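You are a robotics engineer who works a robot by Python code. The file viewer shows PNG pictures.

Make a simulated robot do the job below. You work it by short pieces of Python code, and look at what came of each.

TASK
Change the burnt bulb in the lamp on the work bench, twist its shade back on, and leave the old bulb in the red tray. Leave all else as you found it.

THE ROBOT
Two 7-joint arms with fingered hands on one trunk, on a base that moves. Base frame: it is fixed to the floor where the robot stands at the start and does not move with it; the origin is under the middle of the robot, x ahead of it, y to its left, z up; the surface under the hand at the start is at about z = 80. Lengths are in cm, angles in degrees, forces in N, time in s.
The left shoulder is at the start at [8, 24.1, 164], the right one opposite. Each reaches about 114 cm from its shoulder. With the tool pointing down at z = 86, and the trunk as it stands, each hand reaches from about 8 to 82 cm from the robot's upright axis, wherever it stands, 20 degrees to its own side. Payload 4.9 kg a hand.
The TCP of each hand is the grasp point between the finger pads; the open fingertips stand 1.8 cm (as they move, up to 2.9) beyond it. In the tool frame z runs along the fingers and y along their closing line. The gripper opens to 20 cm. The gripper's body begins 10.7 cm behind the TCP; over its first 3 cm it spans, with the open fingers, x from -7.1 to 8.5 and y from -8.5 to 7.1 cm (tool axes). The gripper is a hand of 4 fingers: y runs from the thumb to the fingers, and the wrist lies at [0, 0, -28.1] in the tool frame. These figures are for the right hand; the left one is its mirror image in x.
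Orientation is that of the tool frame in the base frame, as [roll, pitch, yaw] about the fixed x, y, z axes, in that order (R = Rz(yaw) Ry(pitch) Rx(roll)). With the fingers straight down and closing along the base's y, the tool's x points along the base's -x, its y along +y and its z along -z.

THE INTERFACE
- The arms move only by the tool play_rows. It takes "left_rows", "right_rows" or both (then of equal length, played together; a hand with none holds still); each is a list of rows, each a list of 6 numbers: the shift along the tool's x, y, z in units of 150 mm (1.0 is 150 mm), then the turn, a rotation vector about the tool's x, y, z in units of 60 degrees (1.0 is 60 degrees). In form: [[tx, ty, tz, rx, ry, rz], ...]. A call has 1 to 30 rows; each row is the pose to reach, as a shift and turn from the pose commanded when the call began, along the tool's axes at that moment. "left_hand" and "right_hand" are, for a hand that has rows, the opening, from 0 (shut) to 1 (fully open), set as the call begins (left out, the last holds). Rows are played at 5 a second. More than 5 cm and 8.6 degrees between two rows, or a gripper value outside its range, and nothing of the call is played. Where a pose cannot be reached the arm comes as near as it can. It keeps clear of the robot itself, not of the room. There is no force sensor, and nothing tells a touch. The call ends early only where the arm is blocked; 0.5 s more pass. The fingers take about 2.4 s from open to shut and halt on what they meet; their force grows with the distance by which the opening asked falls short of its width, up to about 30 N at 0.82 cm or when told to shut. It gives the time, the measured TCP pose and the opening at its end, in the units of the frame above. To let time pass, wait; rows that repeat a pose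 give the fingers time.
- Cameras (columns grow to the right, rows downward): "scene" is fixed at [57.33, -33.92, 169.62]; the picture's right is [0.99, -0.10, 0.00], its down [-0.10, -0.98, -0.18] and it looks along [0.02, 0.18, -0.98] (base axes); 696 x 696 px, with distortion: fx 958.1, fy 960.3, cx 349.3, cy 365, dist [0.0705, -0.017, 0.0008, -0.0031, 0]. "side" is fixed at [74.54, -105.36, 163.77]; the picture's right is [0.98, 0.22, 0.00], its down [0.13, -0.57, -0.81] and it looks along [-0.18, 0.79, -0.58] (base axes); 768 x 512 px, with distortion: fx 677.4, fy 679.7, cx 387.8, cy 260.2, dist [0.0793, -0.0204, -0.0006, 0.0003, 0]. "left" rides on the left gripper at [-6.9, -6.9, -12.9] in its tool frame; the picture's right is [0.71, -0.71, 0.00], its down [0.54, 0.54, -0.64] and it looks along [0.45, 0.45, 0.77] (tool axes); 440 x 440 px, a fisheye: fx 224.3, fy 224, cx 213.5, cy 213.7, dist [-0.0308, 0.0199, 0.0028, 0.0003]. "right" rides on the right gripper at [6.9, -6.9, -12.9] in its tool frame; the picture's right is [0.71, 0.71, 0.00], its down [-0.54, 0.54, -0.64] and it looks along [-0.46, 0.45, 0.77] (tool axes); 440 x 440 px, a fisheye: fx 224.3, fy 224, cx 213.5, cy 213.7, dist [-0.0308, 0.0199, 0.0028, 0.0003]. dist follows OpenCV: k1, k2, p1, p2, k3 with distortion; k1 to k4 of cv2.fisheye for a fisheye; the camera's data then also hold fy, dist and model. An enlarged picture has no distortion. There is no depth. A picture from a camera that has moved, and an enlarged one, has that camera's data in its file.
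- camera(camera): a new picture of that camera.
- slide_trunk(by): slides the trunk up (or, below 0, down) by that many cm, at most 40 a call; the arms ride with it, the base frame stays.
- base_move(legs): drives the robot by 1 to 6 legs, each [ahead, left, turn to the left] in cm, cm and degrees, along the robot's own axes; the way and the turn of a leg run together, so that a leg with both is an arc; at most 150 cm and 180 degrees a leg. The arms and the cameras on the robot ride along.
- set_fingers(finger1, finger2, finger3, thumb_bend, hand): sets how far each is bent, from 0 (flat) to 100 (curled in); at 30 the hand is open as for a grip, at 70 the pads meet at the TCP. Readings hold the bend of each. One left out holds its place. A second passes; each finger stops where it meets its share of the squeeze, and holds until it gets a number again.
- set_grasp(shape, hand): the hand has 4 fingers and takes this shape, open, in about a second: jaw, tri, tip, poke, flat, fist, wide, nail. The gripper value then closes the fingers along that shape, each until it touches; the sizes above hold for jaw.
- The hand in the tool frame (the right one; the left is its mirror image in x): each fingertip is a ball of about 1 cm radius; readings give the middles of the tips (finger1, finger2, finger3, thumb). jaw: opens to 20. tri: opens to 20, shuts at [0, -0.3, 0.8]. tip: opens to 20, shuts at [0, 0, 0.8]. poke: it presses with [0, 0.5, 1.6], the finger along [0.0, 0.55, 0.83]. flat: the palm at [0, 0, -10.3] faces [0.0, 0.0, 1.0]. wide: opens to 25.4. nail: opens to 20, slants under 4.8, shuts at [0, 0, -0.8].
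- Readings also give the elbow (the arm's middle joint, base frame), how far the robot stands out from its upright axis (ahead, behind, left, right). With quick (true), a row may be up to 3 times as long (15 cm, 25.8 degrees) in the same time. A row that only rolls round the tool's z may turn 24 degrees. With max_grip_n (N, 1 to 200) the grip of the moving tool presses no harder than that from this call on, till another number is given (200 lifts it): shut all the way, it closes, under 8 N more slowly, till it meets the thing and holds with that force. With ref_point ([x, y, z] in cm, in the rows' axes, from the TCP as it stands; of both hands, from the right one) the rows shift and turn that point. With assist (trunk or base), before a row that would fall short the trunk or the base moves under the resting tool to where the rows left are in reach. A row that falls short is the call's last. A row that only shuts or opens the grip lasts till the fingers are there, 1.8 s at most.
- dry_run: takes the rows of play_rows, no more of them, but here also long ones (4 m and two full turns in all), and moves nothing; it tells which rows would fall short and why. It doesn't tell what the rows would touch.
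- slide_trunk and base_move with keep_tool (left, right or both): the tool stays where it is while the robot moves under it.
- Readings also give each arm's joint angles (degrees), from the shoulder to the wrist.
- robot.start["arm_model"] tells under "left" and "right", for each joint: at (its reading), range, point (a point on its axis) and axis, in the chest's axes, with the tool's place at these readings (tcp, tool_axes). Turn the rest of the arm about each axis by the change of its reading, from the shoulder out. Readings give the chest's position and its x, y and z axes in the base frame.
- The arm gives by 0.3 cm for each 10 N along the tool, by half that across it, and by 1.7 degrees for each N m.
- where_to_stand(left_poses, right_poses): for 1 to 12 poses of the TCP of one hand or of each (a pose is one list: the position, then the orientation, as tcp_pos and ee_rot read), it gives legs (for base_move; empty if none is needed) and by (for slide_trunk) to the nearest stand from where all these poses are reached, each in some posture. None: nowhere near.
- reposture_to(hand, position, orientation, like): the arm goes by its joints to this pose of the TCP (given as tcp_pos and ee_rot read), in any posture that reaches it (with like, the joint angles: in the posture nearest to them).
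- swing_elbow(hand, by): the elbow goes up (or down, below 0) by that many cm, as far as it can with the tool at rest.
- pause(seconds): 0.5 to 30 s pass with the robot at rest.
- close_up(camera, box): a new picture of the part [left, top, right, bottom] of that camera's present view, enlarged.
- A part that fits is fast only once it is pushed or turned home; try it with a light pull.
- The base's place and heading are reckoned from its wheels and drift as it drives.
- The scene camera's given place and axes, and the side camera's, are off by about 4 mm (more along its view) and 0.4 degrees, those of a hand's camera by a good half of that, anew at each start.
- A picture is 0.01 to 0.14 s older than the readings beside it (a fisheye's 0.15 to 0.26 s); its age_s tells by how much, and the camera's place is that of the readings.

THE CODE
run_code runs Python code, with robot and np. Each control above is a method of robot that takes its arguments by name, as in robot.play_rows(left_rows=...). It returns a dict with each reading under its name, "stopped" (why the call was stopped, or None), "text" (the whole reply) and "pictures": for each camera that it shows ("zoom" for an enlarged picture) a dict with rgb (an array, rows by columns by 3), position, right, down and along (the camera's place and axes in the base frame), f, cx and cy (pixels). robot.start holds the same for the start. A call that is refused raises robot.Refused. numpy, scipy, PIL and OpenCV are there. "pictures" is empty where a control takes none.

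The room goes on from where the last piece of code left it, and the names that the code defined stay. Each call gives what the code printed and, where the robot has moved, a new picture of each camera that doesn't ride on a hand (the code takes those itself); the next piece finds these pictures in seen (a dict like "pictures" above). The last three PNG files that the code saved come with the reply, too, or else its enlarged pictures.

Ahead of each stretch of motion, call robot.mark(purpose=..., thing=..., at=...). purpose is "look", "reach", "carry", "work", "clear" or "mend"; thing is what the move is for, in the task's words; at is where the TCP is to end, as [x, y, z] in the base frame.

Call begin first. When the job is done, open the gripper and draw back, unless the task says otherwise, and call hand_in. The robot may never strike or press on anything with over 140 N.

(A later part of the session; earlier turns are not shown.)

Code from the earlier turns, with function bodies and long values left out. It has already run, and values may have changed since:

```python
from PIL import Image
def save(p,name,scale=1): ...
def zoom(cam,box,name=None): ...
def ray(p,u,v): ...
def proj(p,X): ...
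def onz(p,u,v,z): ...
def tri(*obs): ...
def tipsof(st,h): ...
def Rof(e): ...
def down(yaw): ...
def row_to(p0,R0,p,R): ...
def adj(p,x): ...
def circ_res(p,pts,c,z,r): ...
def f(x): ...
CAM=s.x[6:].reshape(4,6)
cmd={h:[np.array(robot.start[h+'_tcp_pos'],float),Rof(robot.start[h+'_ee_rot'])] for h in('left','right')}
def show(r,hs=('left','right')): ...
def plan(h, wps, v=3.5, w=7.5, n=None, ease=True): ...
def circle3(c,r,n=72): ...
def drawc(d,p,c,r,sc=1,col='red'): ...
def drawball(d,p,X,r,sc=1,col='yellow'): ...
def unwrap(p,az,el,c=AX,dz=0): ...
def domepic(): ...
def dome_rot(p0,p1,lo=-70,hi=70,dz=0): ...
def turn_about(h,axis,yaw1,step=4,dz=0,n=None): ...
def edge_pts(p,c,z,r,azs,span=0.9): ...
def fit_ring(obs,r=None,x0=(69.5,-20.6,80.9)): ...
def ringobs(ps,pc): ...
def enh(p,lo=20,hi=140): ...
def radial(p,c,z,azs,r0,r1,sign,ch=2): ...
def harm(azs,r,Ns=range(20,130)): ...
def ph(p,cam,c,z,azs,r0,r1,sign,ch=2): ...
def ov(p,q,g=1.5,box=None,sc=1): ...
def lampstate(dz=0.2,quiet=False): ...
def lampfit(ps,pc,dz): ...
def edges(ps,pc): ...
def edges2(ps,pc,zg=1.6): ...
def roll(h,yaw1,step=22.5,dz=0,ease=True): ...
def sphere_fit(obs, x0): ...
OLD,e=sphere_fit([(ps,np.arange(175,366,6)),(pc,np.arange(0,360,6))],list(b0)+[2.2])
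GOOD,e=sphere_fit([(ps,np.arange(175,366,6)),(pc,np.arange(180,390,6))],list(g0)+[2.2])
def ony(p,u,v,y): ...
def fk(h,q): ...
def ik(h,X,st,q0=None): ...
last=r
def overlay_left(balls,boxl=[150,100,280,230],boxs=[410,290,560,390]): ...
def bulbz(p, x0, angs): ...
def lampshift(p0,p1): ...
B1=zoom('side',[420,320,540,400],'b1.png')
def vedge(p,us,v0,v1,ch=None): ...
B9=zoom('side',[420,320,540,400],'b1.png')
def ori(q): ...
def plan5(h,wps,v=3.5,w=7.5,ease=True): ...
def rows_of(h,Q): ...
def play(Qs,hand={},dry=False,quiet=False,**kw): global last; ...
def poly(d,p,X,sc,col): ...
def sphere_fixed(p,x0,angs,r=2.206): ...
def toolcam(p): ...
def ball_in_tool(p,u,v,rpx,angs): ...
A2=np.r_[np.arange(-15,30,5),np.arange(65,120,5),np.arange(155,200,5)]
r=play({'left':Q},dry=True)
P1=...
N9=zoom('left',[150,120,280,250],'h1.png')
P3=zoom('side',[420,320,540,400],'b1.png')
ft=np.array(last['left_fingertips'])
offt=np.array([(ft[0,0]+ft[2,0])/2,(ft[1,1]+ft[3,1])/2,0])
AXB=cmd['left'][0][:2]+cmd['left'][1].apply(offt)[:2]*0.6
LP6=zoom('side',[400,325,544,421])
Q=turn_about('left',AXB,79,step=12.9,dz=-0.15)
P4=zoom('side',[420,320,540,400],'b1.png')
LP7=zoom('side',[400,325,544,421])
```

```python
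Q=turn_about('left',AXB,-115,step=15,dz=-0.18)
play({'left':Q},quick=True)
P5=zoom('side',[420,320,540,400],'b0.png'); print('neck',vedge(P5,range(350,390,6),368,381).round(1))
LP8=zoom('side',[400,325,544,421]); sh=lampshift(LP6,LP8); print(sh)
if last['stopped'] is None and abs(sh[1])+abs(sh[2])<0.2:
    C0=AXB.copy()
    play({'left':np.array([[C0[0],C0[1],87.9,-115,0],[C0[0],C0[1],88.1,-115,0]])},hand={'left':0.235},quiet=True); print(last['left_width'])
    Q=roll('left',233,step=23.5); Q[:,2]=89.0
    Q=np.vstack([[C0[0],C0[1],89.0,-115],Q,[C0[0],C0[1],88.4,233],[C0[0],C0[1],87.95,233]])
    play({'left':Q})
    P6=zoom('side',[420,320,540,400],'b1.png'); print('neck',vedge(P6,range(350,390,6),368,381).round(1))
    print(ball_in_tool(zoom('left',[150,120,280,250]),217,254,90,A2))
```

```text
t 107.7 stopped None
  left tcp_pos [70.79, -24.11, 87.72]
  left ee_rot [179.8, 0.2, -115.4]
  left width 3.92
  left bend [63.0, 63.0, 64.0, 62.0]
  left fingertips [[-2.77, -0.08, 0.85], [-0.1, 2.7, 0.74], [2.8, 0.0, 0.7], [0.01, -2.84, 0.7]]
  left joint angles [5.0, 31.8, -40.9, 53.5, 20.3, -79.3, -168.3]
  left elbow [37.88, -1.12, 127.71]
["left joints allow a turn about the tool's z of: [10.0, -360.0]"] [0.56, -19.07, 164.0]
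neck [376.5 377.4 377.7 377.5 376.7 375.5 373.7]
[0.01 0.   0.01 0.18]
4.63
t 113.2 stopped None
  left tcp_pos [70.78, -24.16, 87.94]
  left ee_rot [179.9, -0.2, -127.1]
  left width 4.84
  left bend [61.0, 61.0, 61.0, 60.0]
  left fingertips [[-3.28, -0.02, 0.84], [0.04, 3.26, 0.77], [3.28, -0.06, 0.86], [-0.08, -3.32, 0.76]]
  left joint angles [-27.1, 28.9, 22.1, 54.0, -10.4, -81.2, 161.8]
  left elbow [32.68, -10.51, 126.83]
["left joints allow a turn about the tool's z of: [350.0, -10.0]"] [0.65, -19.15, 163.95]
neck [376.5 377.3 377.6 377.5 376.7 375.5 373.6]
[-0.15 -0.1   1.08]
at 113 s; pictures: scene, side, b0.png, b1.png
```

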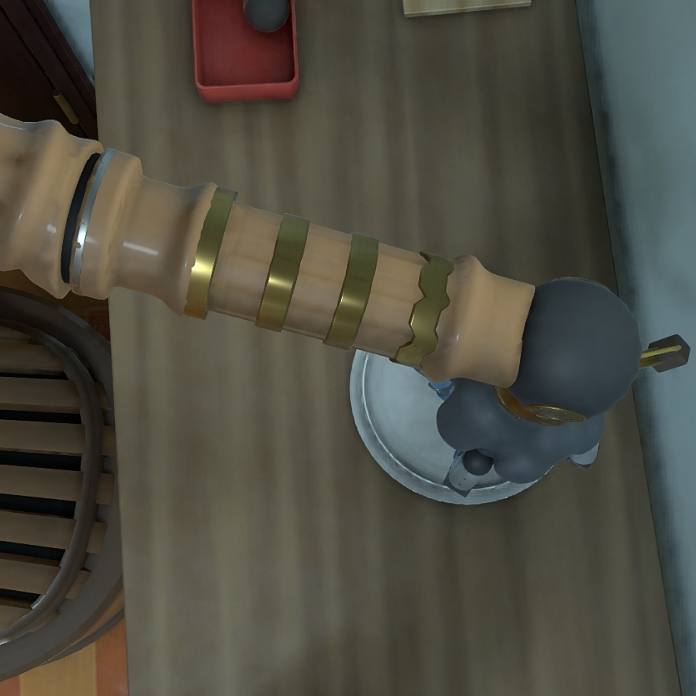

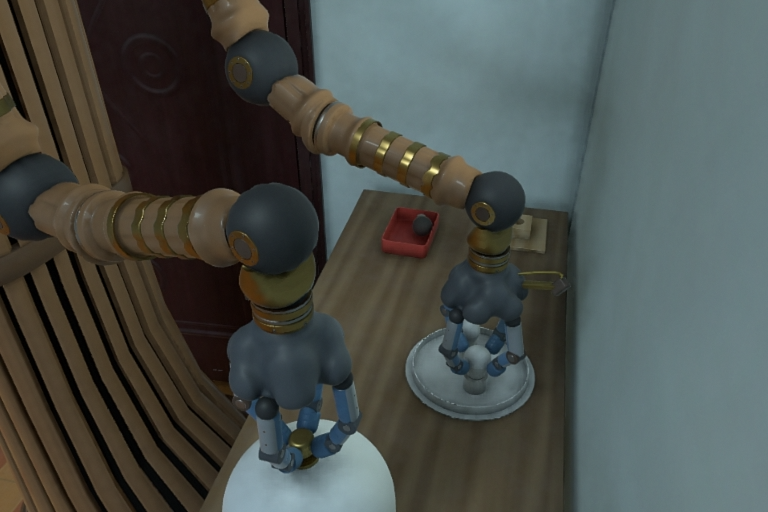

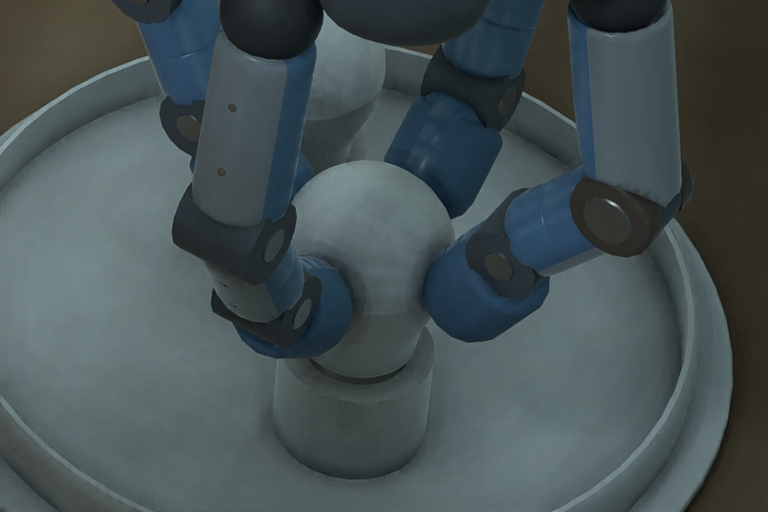

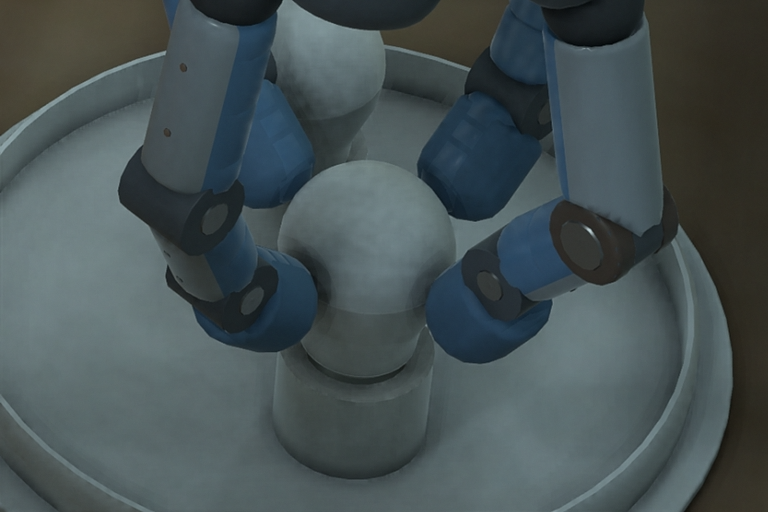

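```python
play({'left':np.array([[70.97,-24.27,87.95,233,0]])},hand={'left':0.0},max_grip_n=15)
ft=np.array(last['left_fingertips']); offt=np.array([(ft[0,0]+ft[2,0])/2,(ft[1,1]+ft[3,1])/2,0]); print(offt)
AXB=cmd['left'][0][:2]+cmd['left'][1].apply(offt)[:2]*0.6; print(AXB)
Q=turn_about('left',AXB,-47,step=15,dz=-0.27)
play({'left':Q},quick=True)
P7=zoom('side',[420,320,540,400],'b1.png'); print('neck',vedge(P7,range(350,390,6),376,392).round(1))
LP9=zoom('side',[400,325,544,421]); print(lampshift(LP6,LP9))
enh(P7,5,130).crop((260,280,485,430)).resize((1125,750),Image.BICUBIC).save('m.png')
```

```text
t 114.5 stopped None
  left tcp_pos [70.86, -24.04, 87.95]
  left ee_rot [179.8, -0.2, -127.1]
  left width 3.66
  left bend [63.0, 63.0, 64.0, 62.0]
  left fingertips [[-2.75, 0.02, 0.87], [0.03, 2.7, 0.8], [2.72, 0.07, 0.73], [0.06, -2.76, 0.65]]
  left joint angles [-27.1, 29.0, 22.1, 53.9, -10.4, -81.1, 161.8]
  left elbow [32.55, -10.29, 126.8]
["left joints allow a turn about the tool's z of: [350.0, -10.0]"] [0.65, -19.15, 163.95]
[-0.015 -0.03   0.   ]
[ 70.98979177 -24.27364495]
t 118.9 stopped None
  left tcp_pos [70.79, -23.98, 87.79]
  left ee_rot [179.9, 0.1, -47.3]
  left width 3.71
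  left bend [64.0, 64.0, 64.0, 62.0]
  left fingertips [[-2.64, -0.06, 0.73], [0.01, 2.58, 0.69], [2.58, 0.02, 0.69], [0.01, -2.58, 0.69]]
  left joint angles [-1.4, 29.5, -26.8, 53.4, 13.0, -80.2, -104.7]
  left elbow [36.11, -3.04, 126.97]
["left joints allow a turn about the tool's z of: [70.0, -290.0]"] [0.52, -18.96, 163.96]
neck [389.1 379.8 389.8 389.7 389.3 388.1 386.4]
[ 0.    0.01  0.   -0.08]
at 119 s; pictures: scene, side, b1.png, m.png
```

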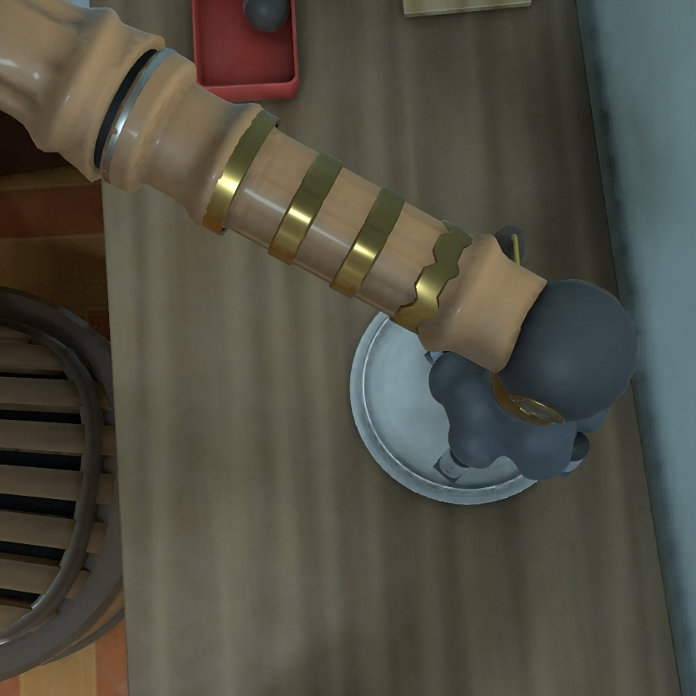

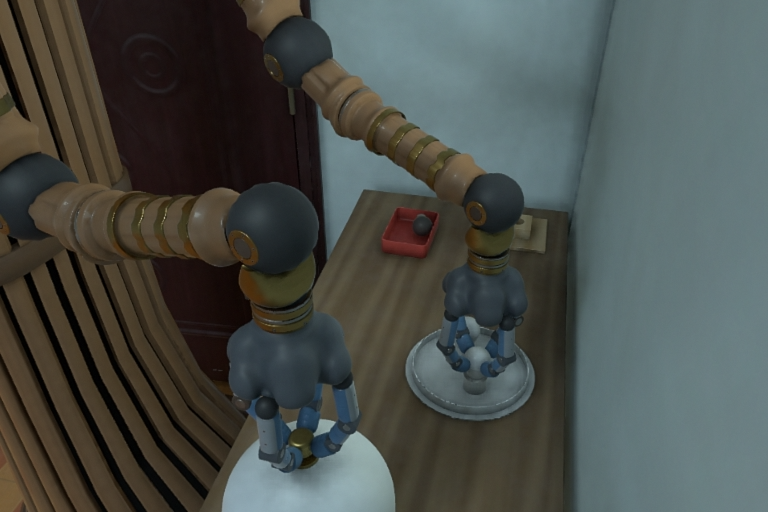

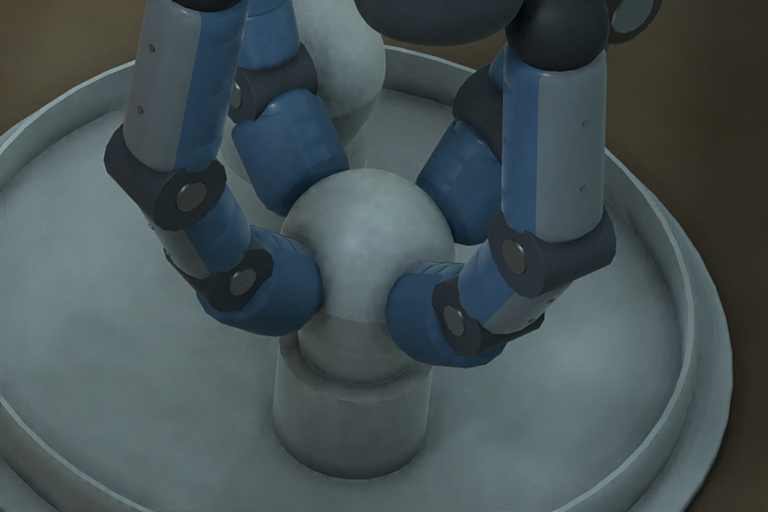

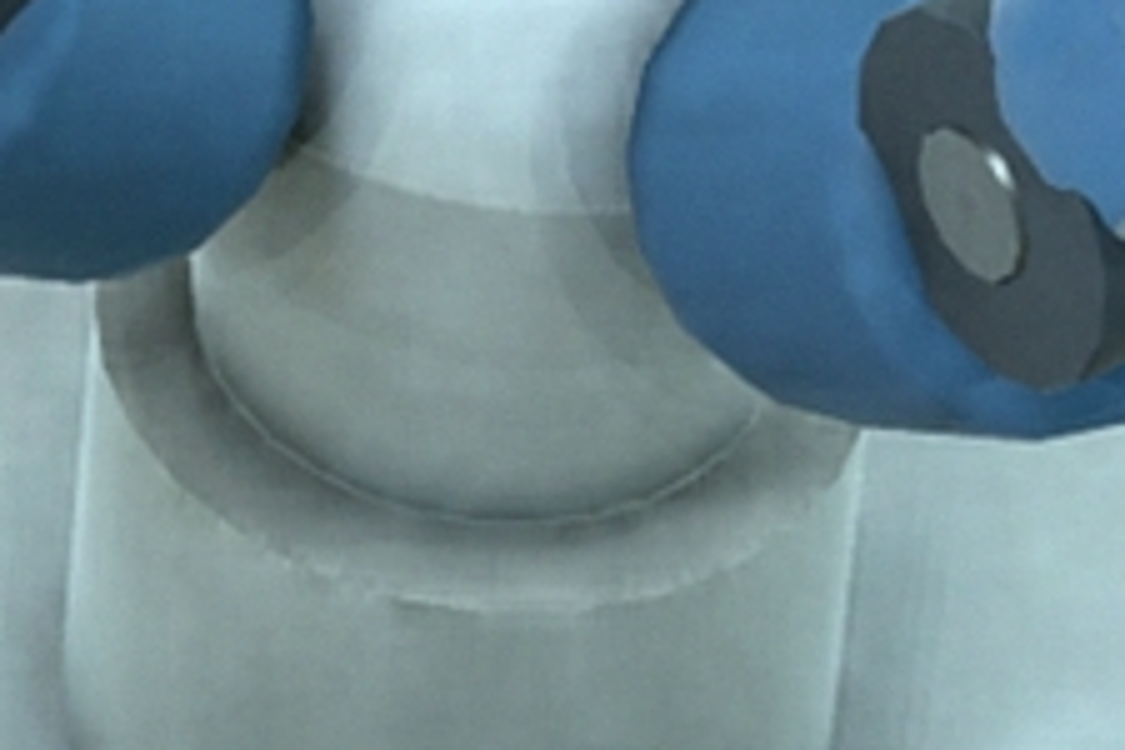

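```python
def top(p): return vedge(p,range(362,378,3),145,180).round(1)
print('P3',top(P3),'P6',top(P6),'P7',top(P7),'B9',top(B9),'B1',top(B1))
Q=turn_about('left',AXB,-83,step=6,dz=-0.05)
play({'left':Q})
P8=zoom('side',[420,320,540,400],'b1.png'); print('P8',top(P8))
LP10=zoom('side',[400,325,544,421]); print(lampshift(LP6,LP10)); ov(LP9,LP10,2).save('c.png')
H8=zoom('left',[150,120,280,250],'h1.png')
```

```text
P3 [149.4 149.2 149.5 149.6 149.6 149.9] P6 [159.6 159.6 159.7 159.8 160.1 160.6] P7 [168.  167.9 168.2 168.2 168.4 168.9] B9 [151.  150.8 150.8 151.  151.2 151.6] B1 [154.6 154.7 155.1 167.4 167.1 167.6]
t 120.6 stopped None
  left tcp_pos [70.78, -23.93, 87.78]
  left ee_rot [179.9, -0.1, -83.2]
  left width 3.7
  left bend [64.0, 64.0, 64.0, 62.0]
  left fingertips [[-2.53, -0.05, 0.73], [0.11, 2.55, 0.81], [2.58, 0.02, 0.69], [0.01, -2.58, 0.69]]
  left joint angles [2.0, 30.2, -33.3, 53.7, 16.5, -79.8, -138.9]
  left elbow [36.79, -2.23, 127.22]
["left joints allow a turn about the tool's z of: [40.0, -330.0]"] [0.56, -18.99, 163.96]
P8 [145.4 146.7 172.8 148.2 148.6 149.4]
[ 0.    0.01 -0.   -0.11]
at 121 s; pictures: scene, side, b1.png, c.png, h1.png
```

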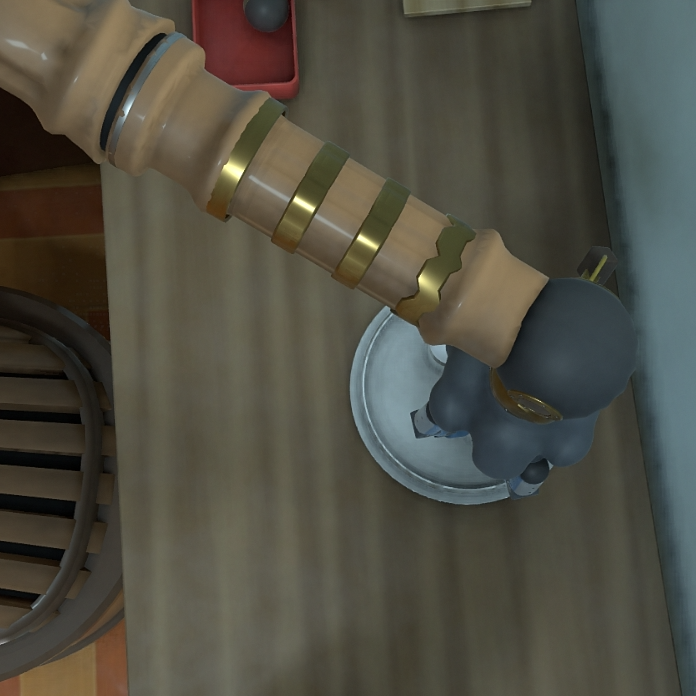

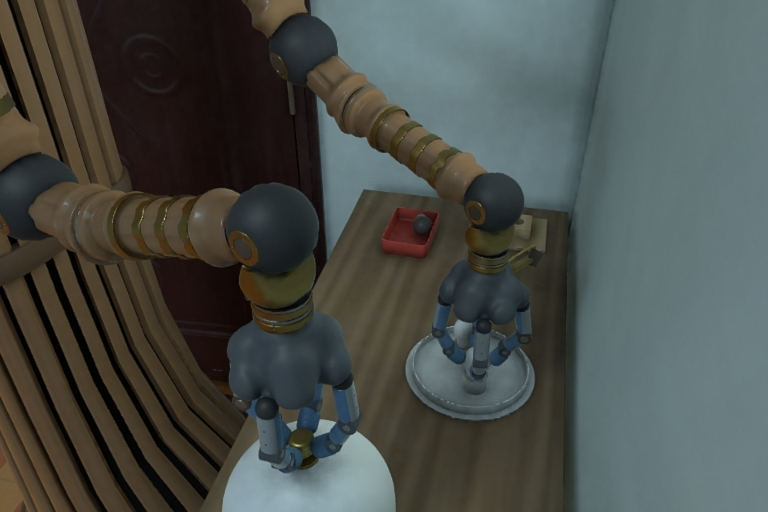

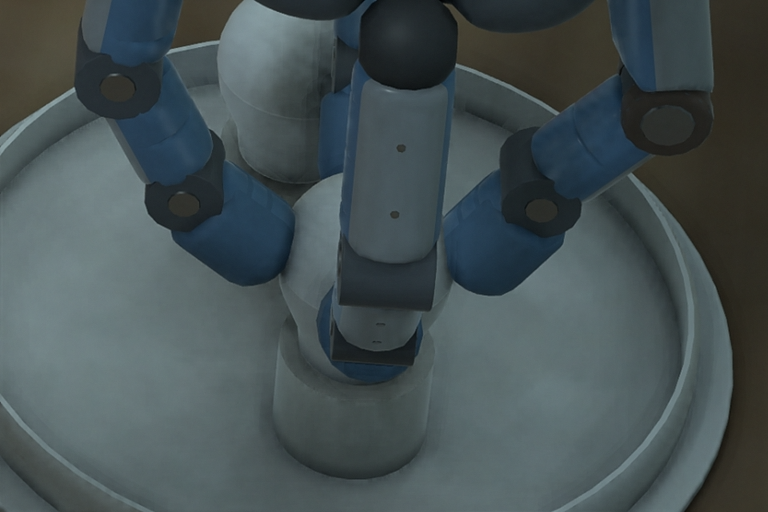

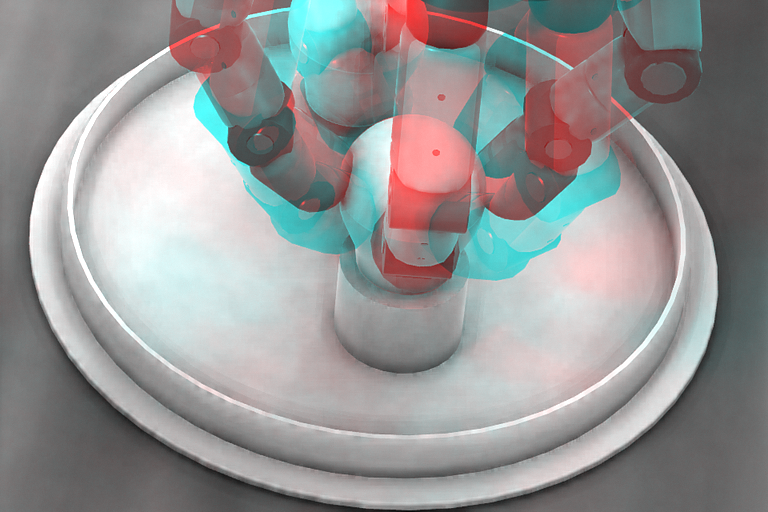

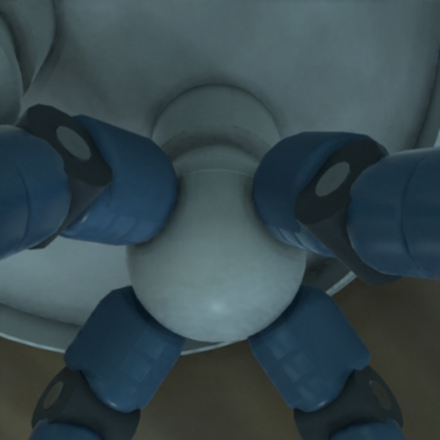

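```python
Q=turn_about('left',AXB,-101,step=4.5,dz=-0.03)
play({'left':Q})
P9=zoom('side',[420,320,540,400],'b1.png'); print('P9',top(P9), vedge(P9,range(380,400,4),160,182).round(1), vedge(P7,range(380,400,4),160,182).round(1))
LP11=zoom('side',[400,325,544,421]); print(lampshift(LP6,LP11)); ov(LP9,LP11,2).save('c.png')
H9=zoom('left',[150,120,280,250],'h1.png')
```

```text
t 121.9 stopped None
  left tcp_pos [70.79, -23.93, 87.77]
  left ee_rot [179.9, -0.2, -101.2]
  left width 3.7
  left bend [64.0, 64.0, 64.0, 62.0]
  left fingertips [[-2.53, -0.05, 0.73], [0.11, 2.55, 0.81], [2.58, 0.02, 0.69], [0.01, -2.58, 0.69]]
  left joint angles [3.4, 31.0, -36.6, 53.4, 18.3, -79.5, -155.7]
  left elbow [37.04, -1.98, 127.12]
["left joints allow a turn about the tool's z of: [20.0, -350.0]"] [0.55, -18.99, 163.96]
P9 [177.5 169.4 169.4 169.7 170.1 170.4] [170.8 171.8 172.9 174.  175.6] [169.2 169.9 171.5 172.4 173.9]
[ 0.01  0.01  0.   -0.72]
at 122 s; pictures: scene, side, b1.png, c.png, h1.png
```

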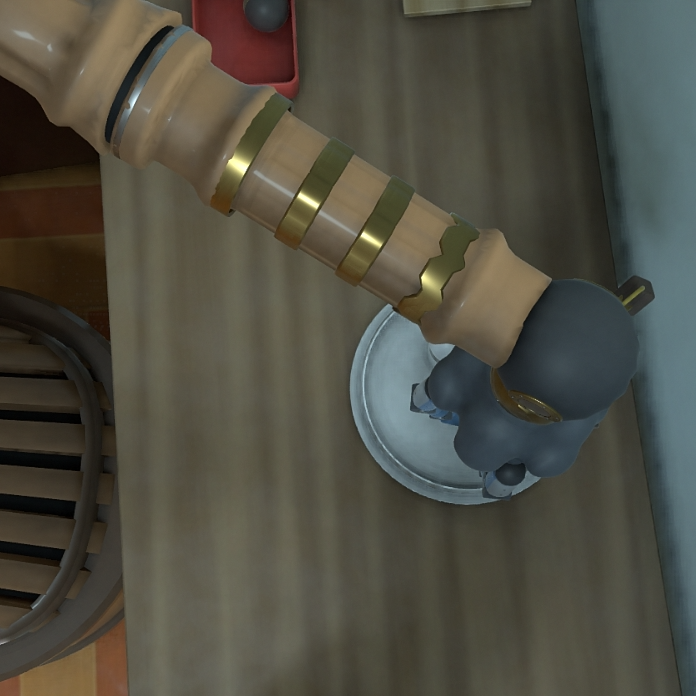

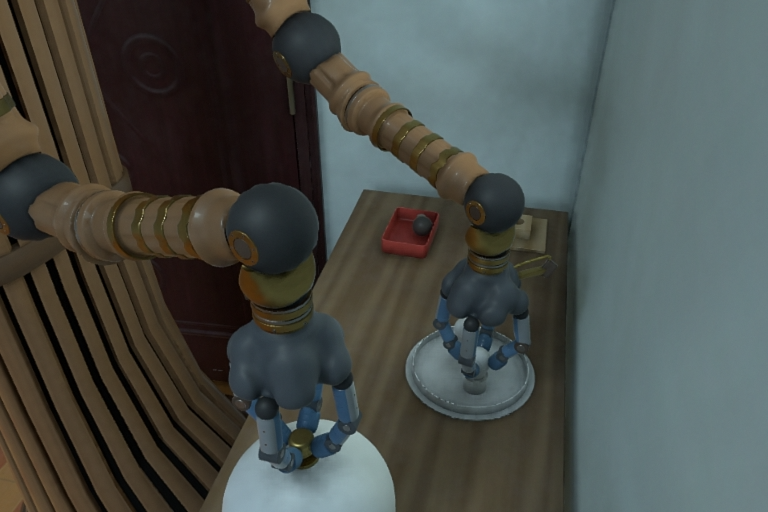

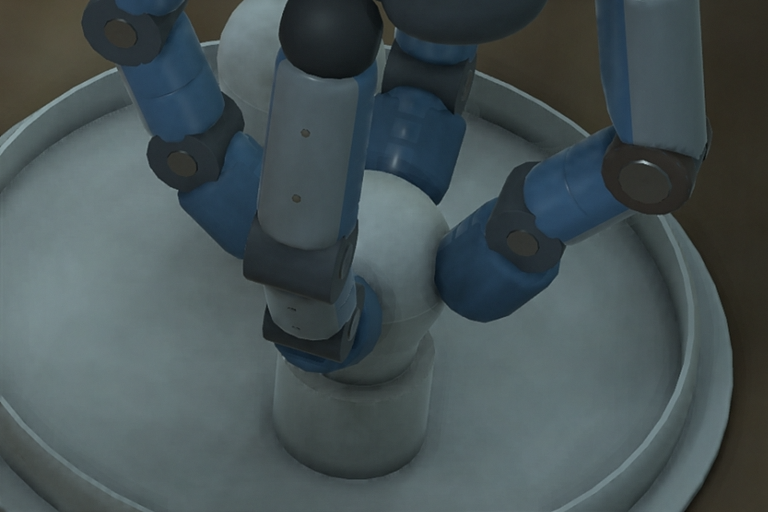

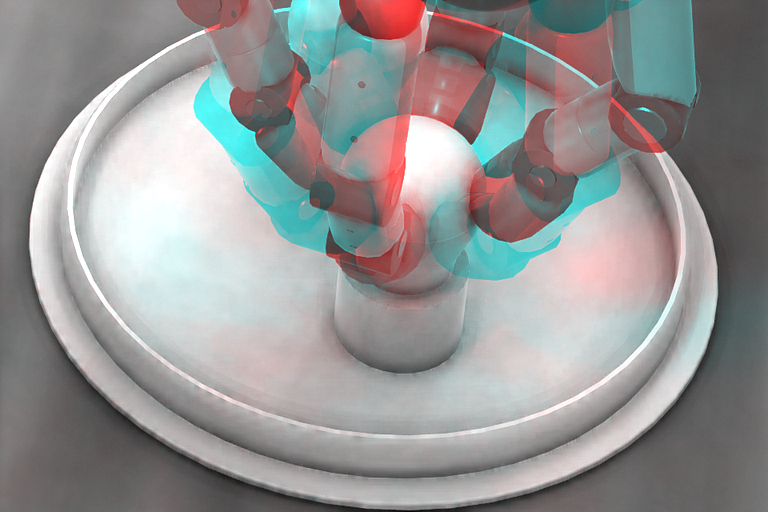

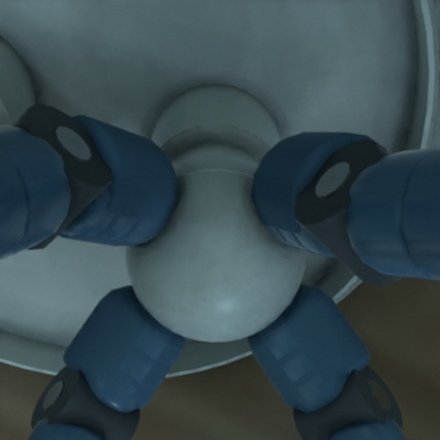

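```python
Q=turn_about('left',AXB,-118,step=4.3,dz=-0.03)
play({'left':Q})
P10=zoom('side',[420,320,540,400],'b1.png'); print('P10',top(P10), vedge(P10,range(380,400,4),160,182).round(1))
LP12=zoom('side',[400,325,544,421]); print(lampshift(LP6,LP12)); ov(LP9,LP12,2).save('c.png')
H10=zoom('left',[150,120,280,250]); ov(H9,H10,2,None,2).save('h1.png')
```

```text
t 123.2 stopped None
  left tcp_pos [70.78, -23.94, 87.75]
  left ee_rot [180.0, 0.1, -118.1]
  left width 3.69
  left bend [64.0, 64.0, 64.0, 62.0]
  left fingertips [[-2.53, -0.05, 0.73], [0.04, 2.59, 0.77], [2.58, 0.02, 0.69], [0.01, -2.58, 0.69]]
  left joint angles [4.8, 31.4, -39.8, 53.5, 19.8, -79.1, -171.5]
  left elbow [37.63, -1.38, 127.63]
["left joints allow a turn about the tool's z of: [0.0, -360.0]"] [0.55, -18.98, 163.96]
P10 [170.1 169.8 170.  170.1 170.5 170.8] [171.4 172.5 173.2 174.6 175.9]
[ 0.01  0.01  0.01 -0.51]
at 123 s; pictures: scene, side, b1.png, c.png, h1.png
```

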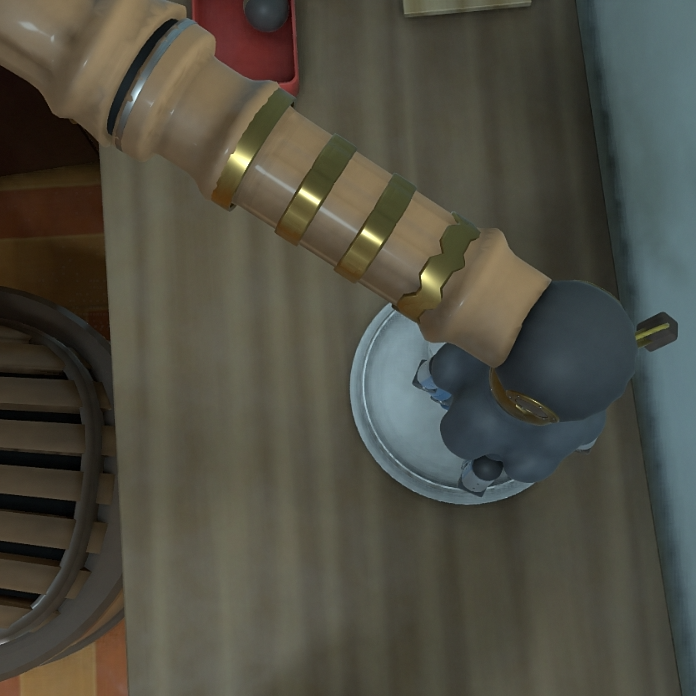

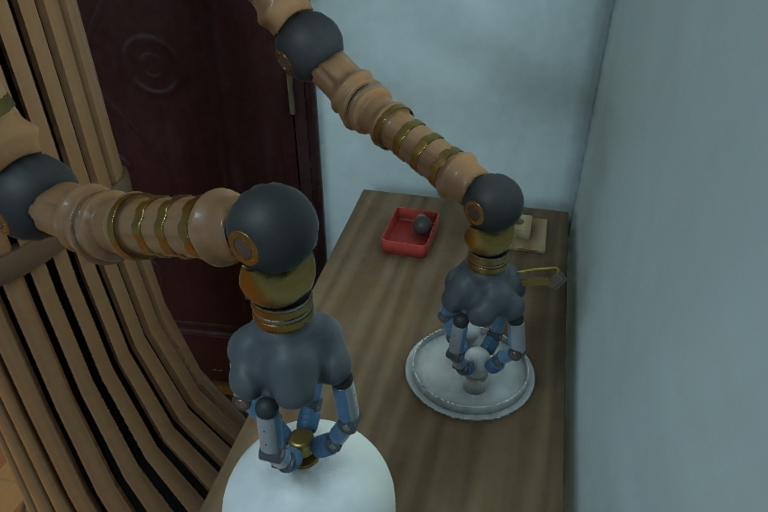

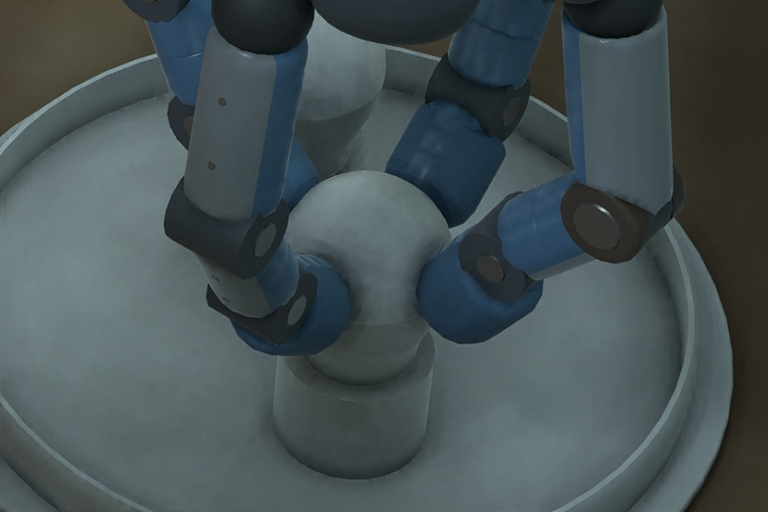

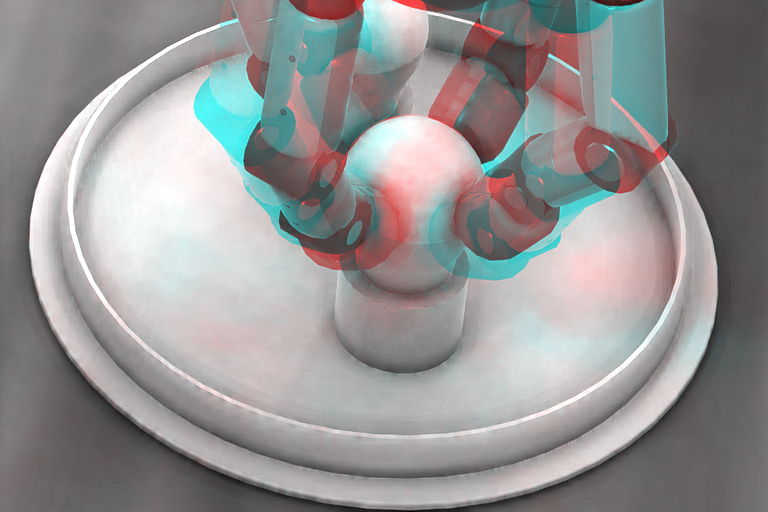

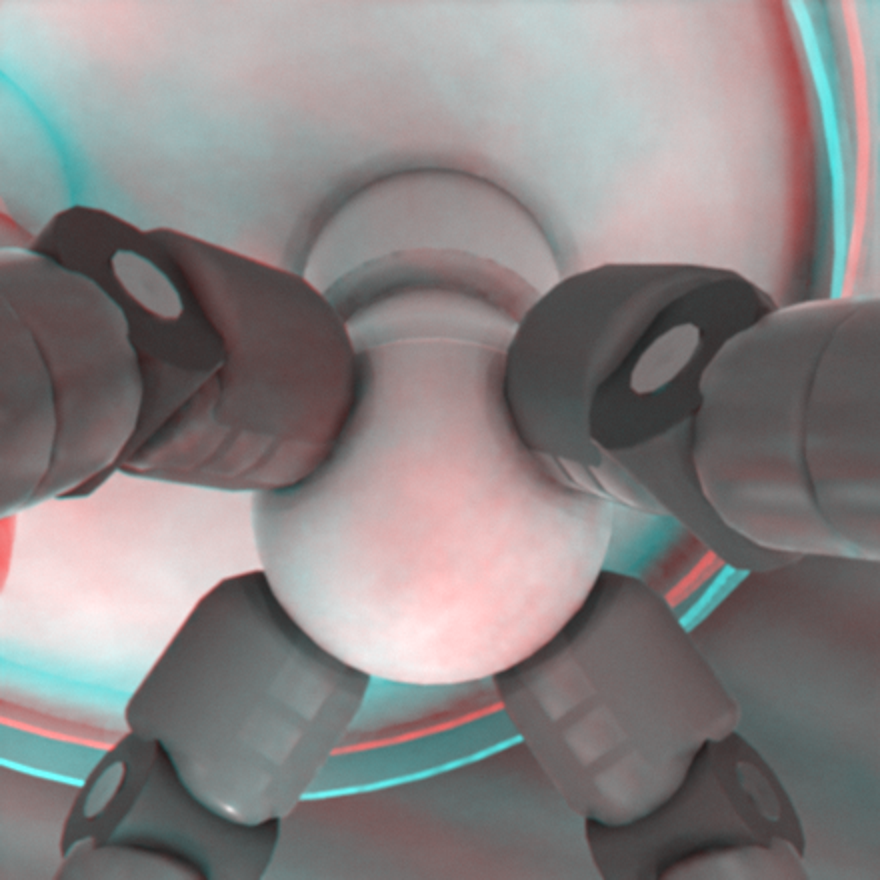

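```python
C0=np.array([70.97,-24.27])
play({'left':np.array([[C0[0],C0[1],87.8,-118,0],[C0[0],C0[1],88.0,-118,0]])},hand={'left':0.235},quiet=True); print(last['left_width'])
Q=roll('left',-10,step=23.5); Q[:,2]=88.9
Q=np.vstack([[C0[0],C0[1],88.9,-118],Q,[C0[0],C0[1],88.1,-10],[C0[0],C0[1],87.55,-10]])
play({'left':Q},quiet=True)
play({'left':Q[-1:]},hand={'left':0.0},max_grip_n=15)
H11=zoom('left',[150,120,280,250]); LP13=zoom('side',[400,325,544,421]); print(lampshift(LP6,LP13))
ft=np.array(last['left_fingertips']); offt=np.array([(ft[0,0]+ft[2,0])/2,(ft[1,1]+ft[3,1])/2,0]); print(offt)
AXB=cmd['left'][0][:2]+cmd['left'][1].apply(offt)[:2]*0.6; print(AXB)
Q=turn_about('left',AXB,-38,step=4,dz=-0.08)
play({'left':Q})
P11=zoom('side',[420,320,540,400],'b1.png'); print('P11',top(P11), vedge(P11,range(380,400,4),160,182).round(1))
LP14=zoom('side',[400,325,544,421]); print(lampshift(LP6,LP14)); ov(LP13,LP14,2).save('c.png')
H12=zoom('left',[150,120,280,250]); ov(H11,H12,2,None,2).save('h1.png')
```

```text
4.79
t 128.1 stopped None
  left tcp_pos [70.71, -24.07, 87.54]
  left ee_rot [179.8, 0.1, -9.9]
  left width 3.94
  left bend [63.0, 63.0, 63.0, 62.0]
  left fingertips [[-2.81, 0.01, 0.73], [-0.06, 2.88, 0.7], [2.72, -0.07, 0.66], [-0.1, -2.88, 0.82]]
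  left joint angles [-4.8, 28.8, -20.0, 53.2, 9.8, -80.4, -69.5]
  left elbow [35.58, -3.77, 126.55]
["left joints allow a turn about the tool's z of: [110.0, -260.0]"] [0.52, -19.11, 163.97]
[ 0.    0.01  0.   -0.51]
[-0.045  0.     0.   ]
[ 70.94341019 -24.2653115 ]
t 130.0 stopped None
  left tcp_pos [70.72, -24.11, 87.6]
  left ee_rot [180.0, 0.3, -37.2]
  left width 4.02
  left bend [64.0, 65.0, 64.0, 62.0]
  left fingertips [[-2.62, 0.09, 0.55], [0.08, 2.6, 0.61], [2.54, -0.22, 0.65], [0.02, -2.73, 0.74]]
  left joint angles [-2.5, 29.5, -24.9, 53.0, 12.1, -80.4, -95.2]
  left elbow [36.21, -3.5, 126.67]
["left joints allow a turn about the tool's z of: [80.0, -280.0]"] [0.49, -18.98, 163.97]
P11 [170.5 170.5 170.4 170.7 171.  171.4] [171.6 172.5 173.4 174.9 176.7]
[ 0.    0.01  0.   -1.45]
at 130 s; pictures: scene, side, b1.png, c.png, h1.png
```

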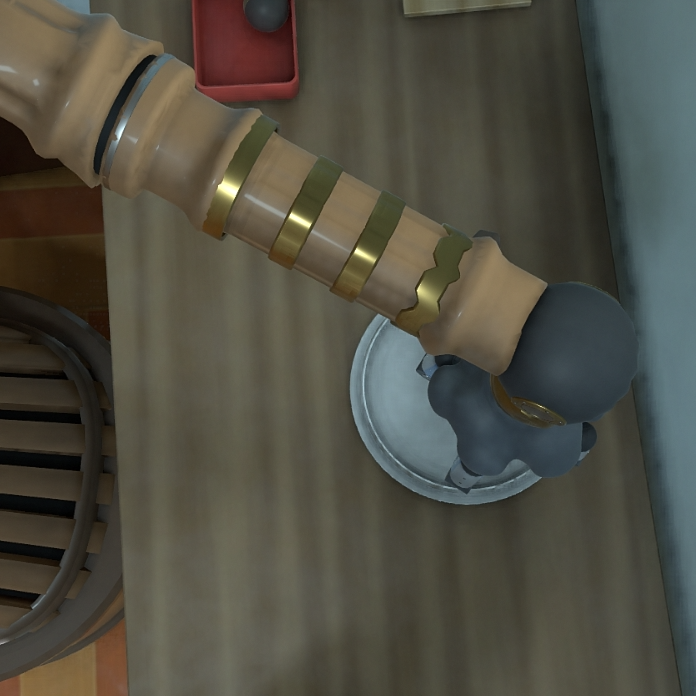

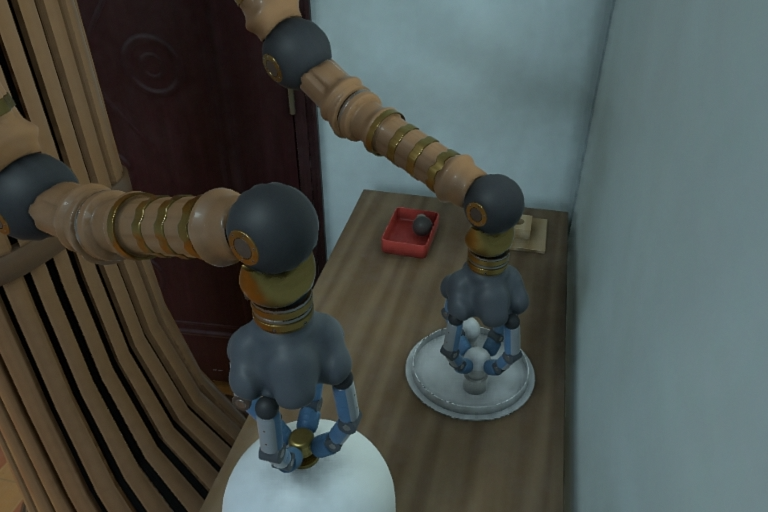

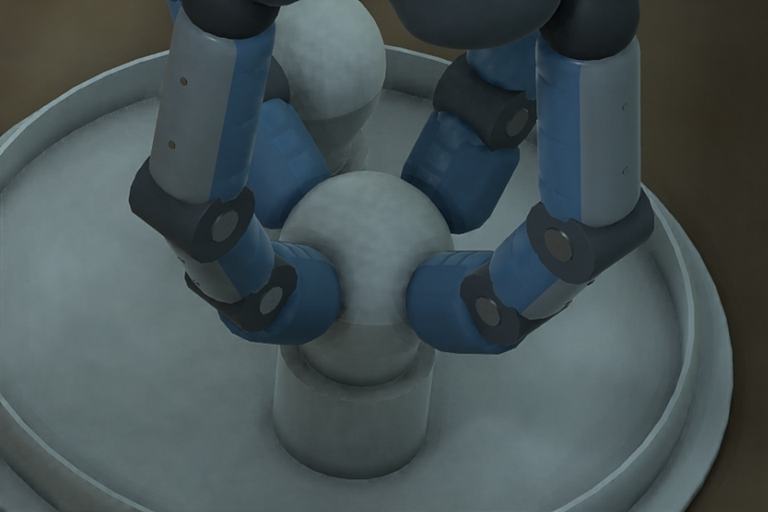

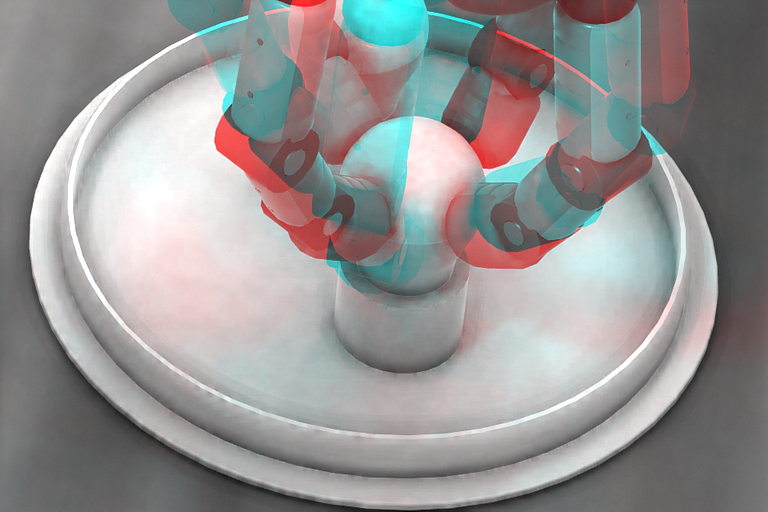

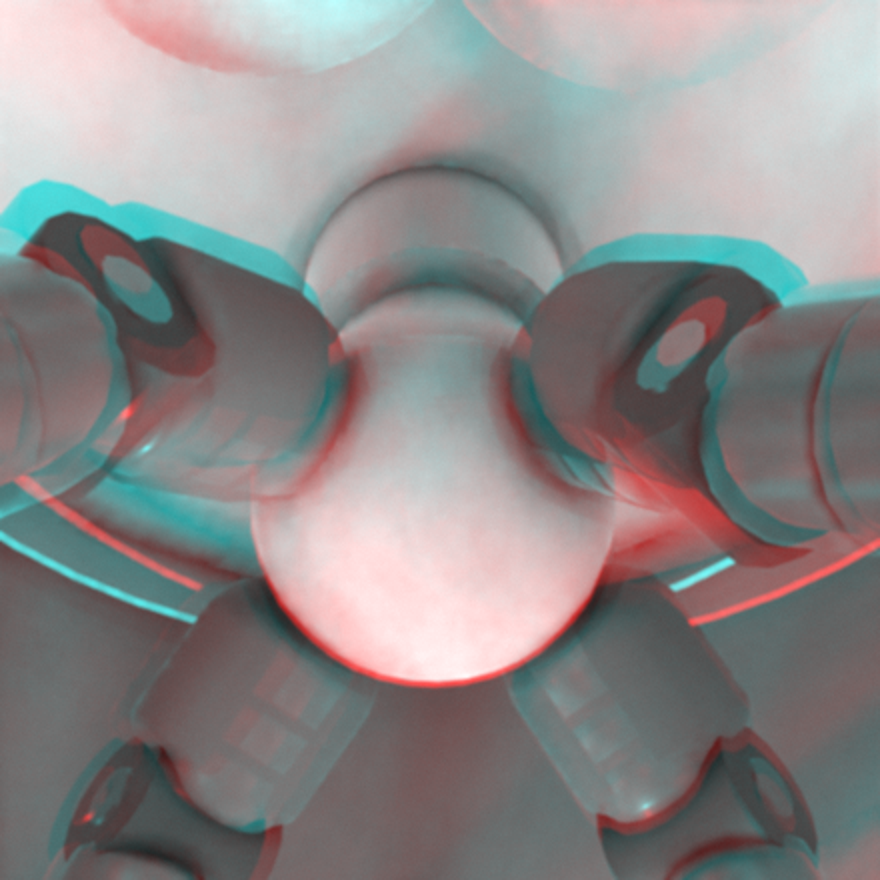

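```python
Q=turn_about('left',AXB,-45,step=3.5,dz=-0.02)
play({'left':Q})
P12=zoom('side',[420,320,540,400],'b1.png'); print('P12',top(P12), vedge(P12,range(380,400,4),160,182).round(1))
LP15=zoom('side',[400,325,544,421]); print(lampshift(LP6,LP15)); ov(LP14,LP15,2).save('c.png')
```

```text
t 130.9 stopped None
  left tcp_pos [70.73, -24.11, 87.61]
  left ee_rot [179.9, 0.0, -44.4]
  left width 4.02
  left bend [64.0, 65.0, 65.0, 62.0]
  left fingertips [[-2.57, -0.01, 0.6], [0.08, 2.6, 0.61], [2.44, -0.14, 0.59], [0.02, -2.73, 0.74]]
  left joint angles [-1.8, 29.5, -26.1, 53.2, 12.8, -80.2, -101.9]
  left elbow [36.07, -3.23, 127.02]
["left joints allow a turn about the tool's z of: [80.0, -290.0]"] [0.45, -18.98, 163.98]
P12 [170.6 170.5 170.7 170.7 171.  171.5] [172.  172.8 174.  175.3 176.8]
[-0.    0.01 -0.   -1.6 ]
at 131 s; pictures: scene, side, b1.png, c.png
```

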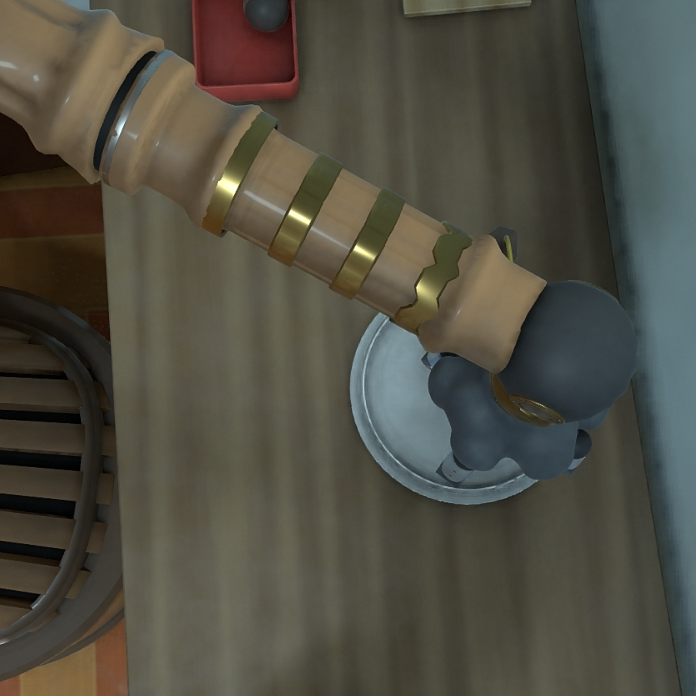

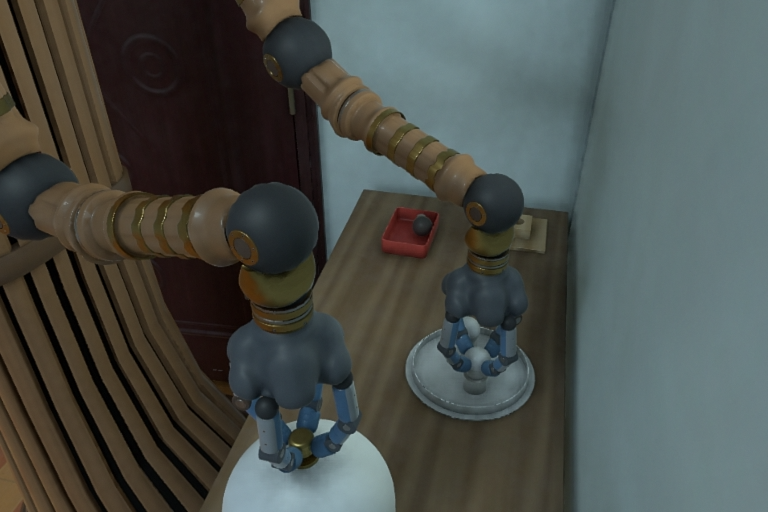

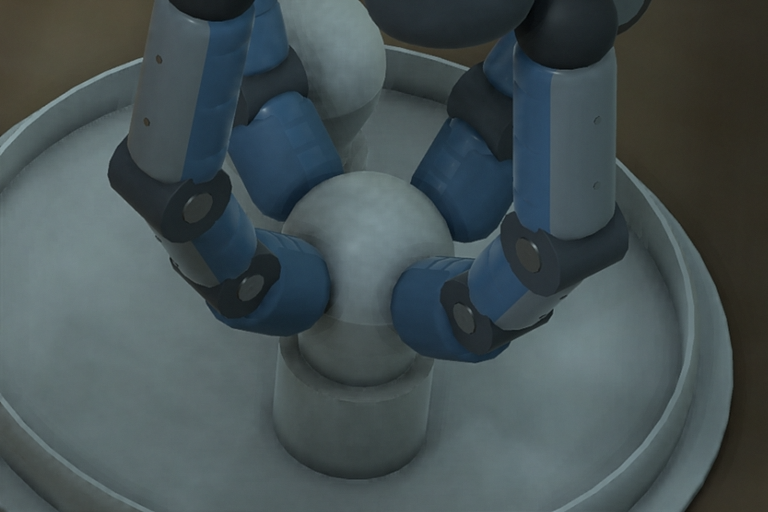

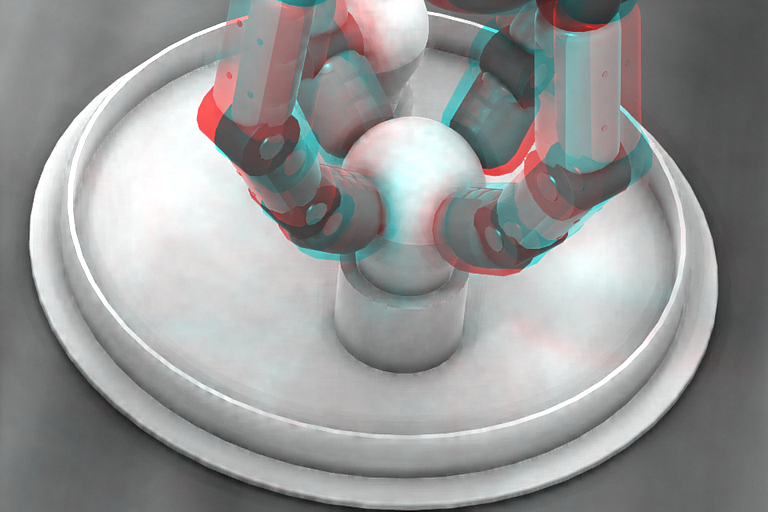

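```python
robot.mark(purpose='clear',thing='new bulb',at=[56,5,102])
p=cmd['left'][0].copy()
play({'left':np.array([[p[0],p[1],87.65,-45,0],[p[0],p[1],87.9,-45,0]])},hand={'left':0.26},quiet=True); print(last['left_width'])
Q=plan5('left',[[p[0],p[1],92.5,-45,0],[68,-19,98,-40,0],[56,5,102,-15,0]],v=3.8)
r=play({'left':Q},dry=True)
if 'every row is in reach' in r['text'] and last['left_width']>4.4:
    play({'left':Q})
    Z30=zoom('side',[410,310,542,398],'z21.png'); Z31=zoom('scene',[415,305,555,445],'z22.png')
    ps=adj(Z30,CAM[0]); pc=adj(Z31,CAM[1])
    NB,e=sphere_fit([(ps,np.arange(175,366,6)),(pc,np.arange(180,390,6))],list(OLD[:3]+[-.13,-.07,0])+[2.2]); print(NB,e,OLD)
    GB,e=sphere_fit([(ps,np.arange(175,366,6)),(pc,np.arange(180,390,6))],list(GOOD[:3]+[-.1,-.07,0])+[2.2]); print(GB,e,GOOD)
    Z32=zoom('side',[400,345,544,441]); Z33=zoom('scene',[330,245,610,525]); RING=fit_ring(ringobs(Z32,Z33),10.94)[0]; print(RING)
    Z34=zoom('side',[230,385,380,485],'z24.png')
```

```text
4.92
every row is in reach
left fingertips at the last pose, as now bent (base frame): [[52.9, 6.0, 101.3], [55.1, 2.3, 101.4], [58.8, 4.5, 101.4], [56.7, 8.3, 101.3]]
t 135.0 stopped None
  left tcp_pos [56.06, 5.07, 102.01]
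  left ee_rot [180.0, -0.2, -15.2]
  left width 5.21
  left bend [60.0, 60.0, 60.0, 59.0]
  left fingertips [[-3.49, 0.04, 0.88], [0.06, 3.54, 0.75], [3.45, 0.0, 0.83], [-0.02, -3.48, 0.79]]
  left joint angles [24.6, -0.5, -12.8, 111.6, 0.0, -110.8, -107.4]
  left elbow [15.58, 3.65, 119.25]
["left joints allow a turn about the tool's z of: [60.0, -270.0]"] [0.37, -18.89, 163.92]
[ 70.708 -24.098  86.999   2.2  ] 0.013 [ 70.857 -24.004  86.981   2.206]
[ 68.181 -17.065  87.086   2.206] 0.009 [ 68.264 -16.99   87.09    2.206]
[ 6.9490e+01 -2.0479e+01  8.1041e+01 -3.0000e-03 -7.0000e-03  1.0900e+01]
at 135 s; pictures: scene, side, z21.png, z22.png, z24.png
```

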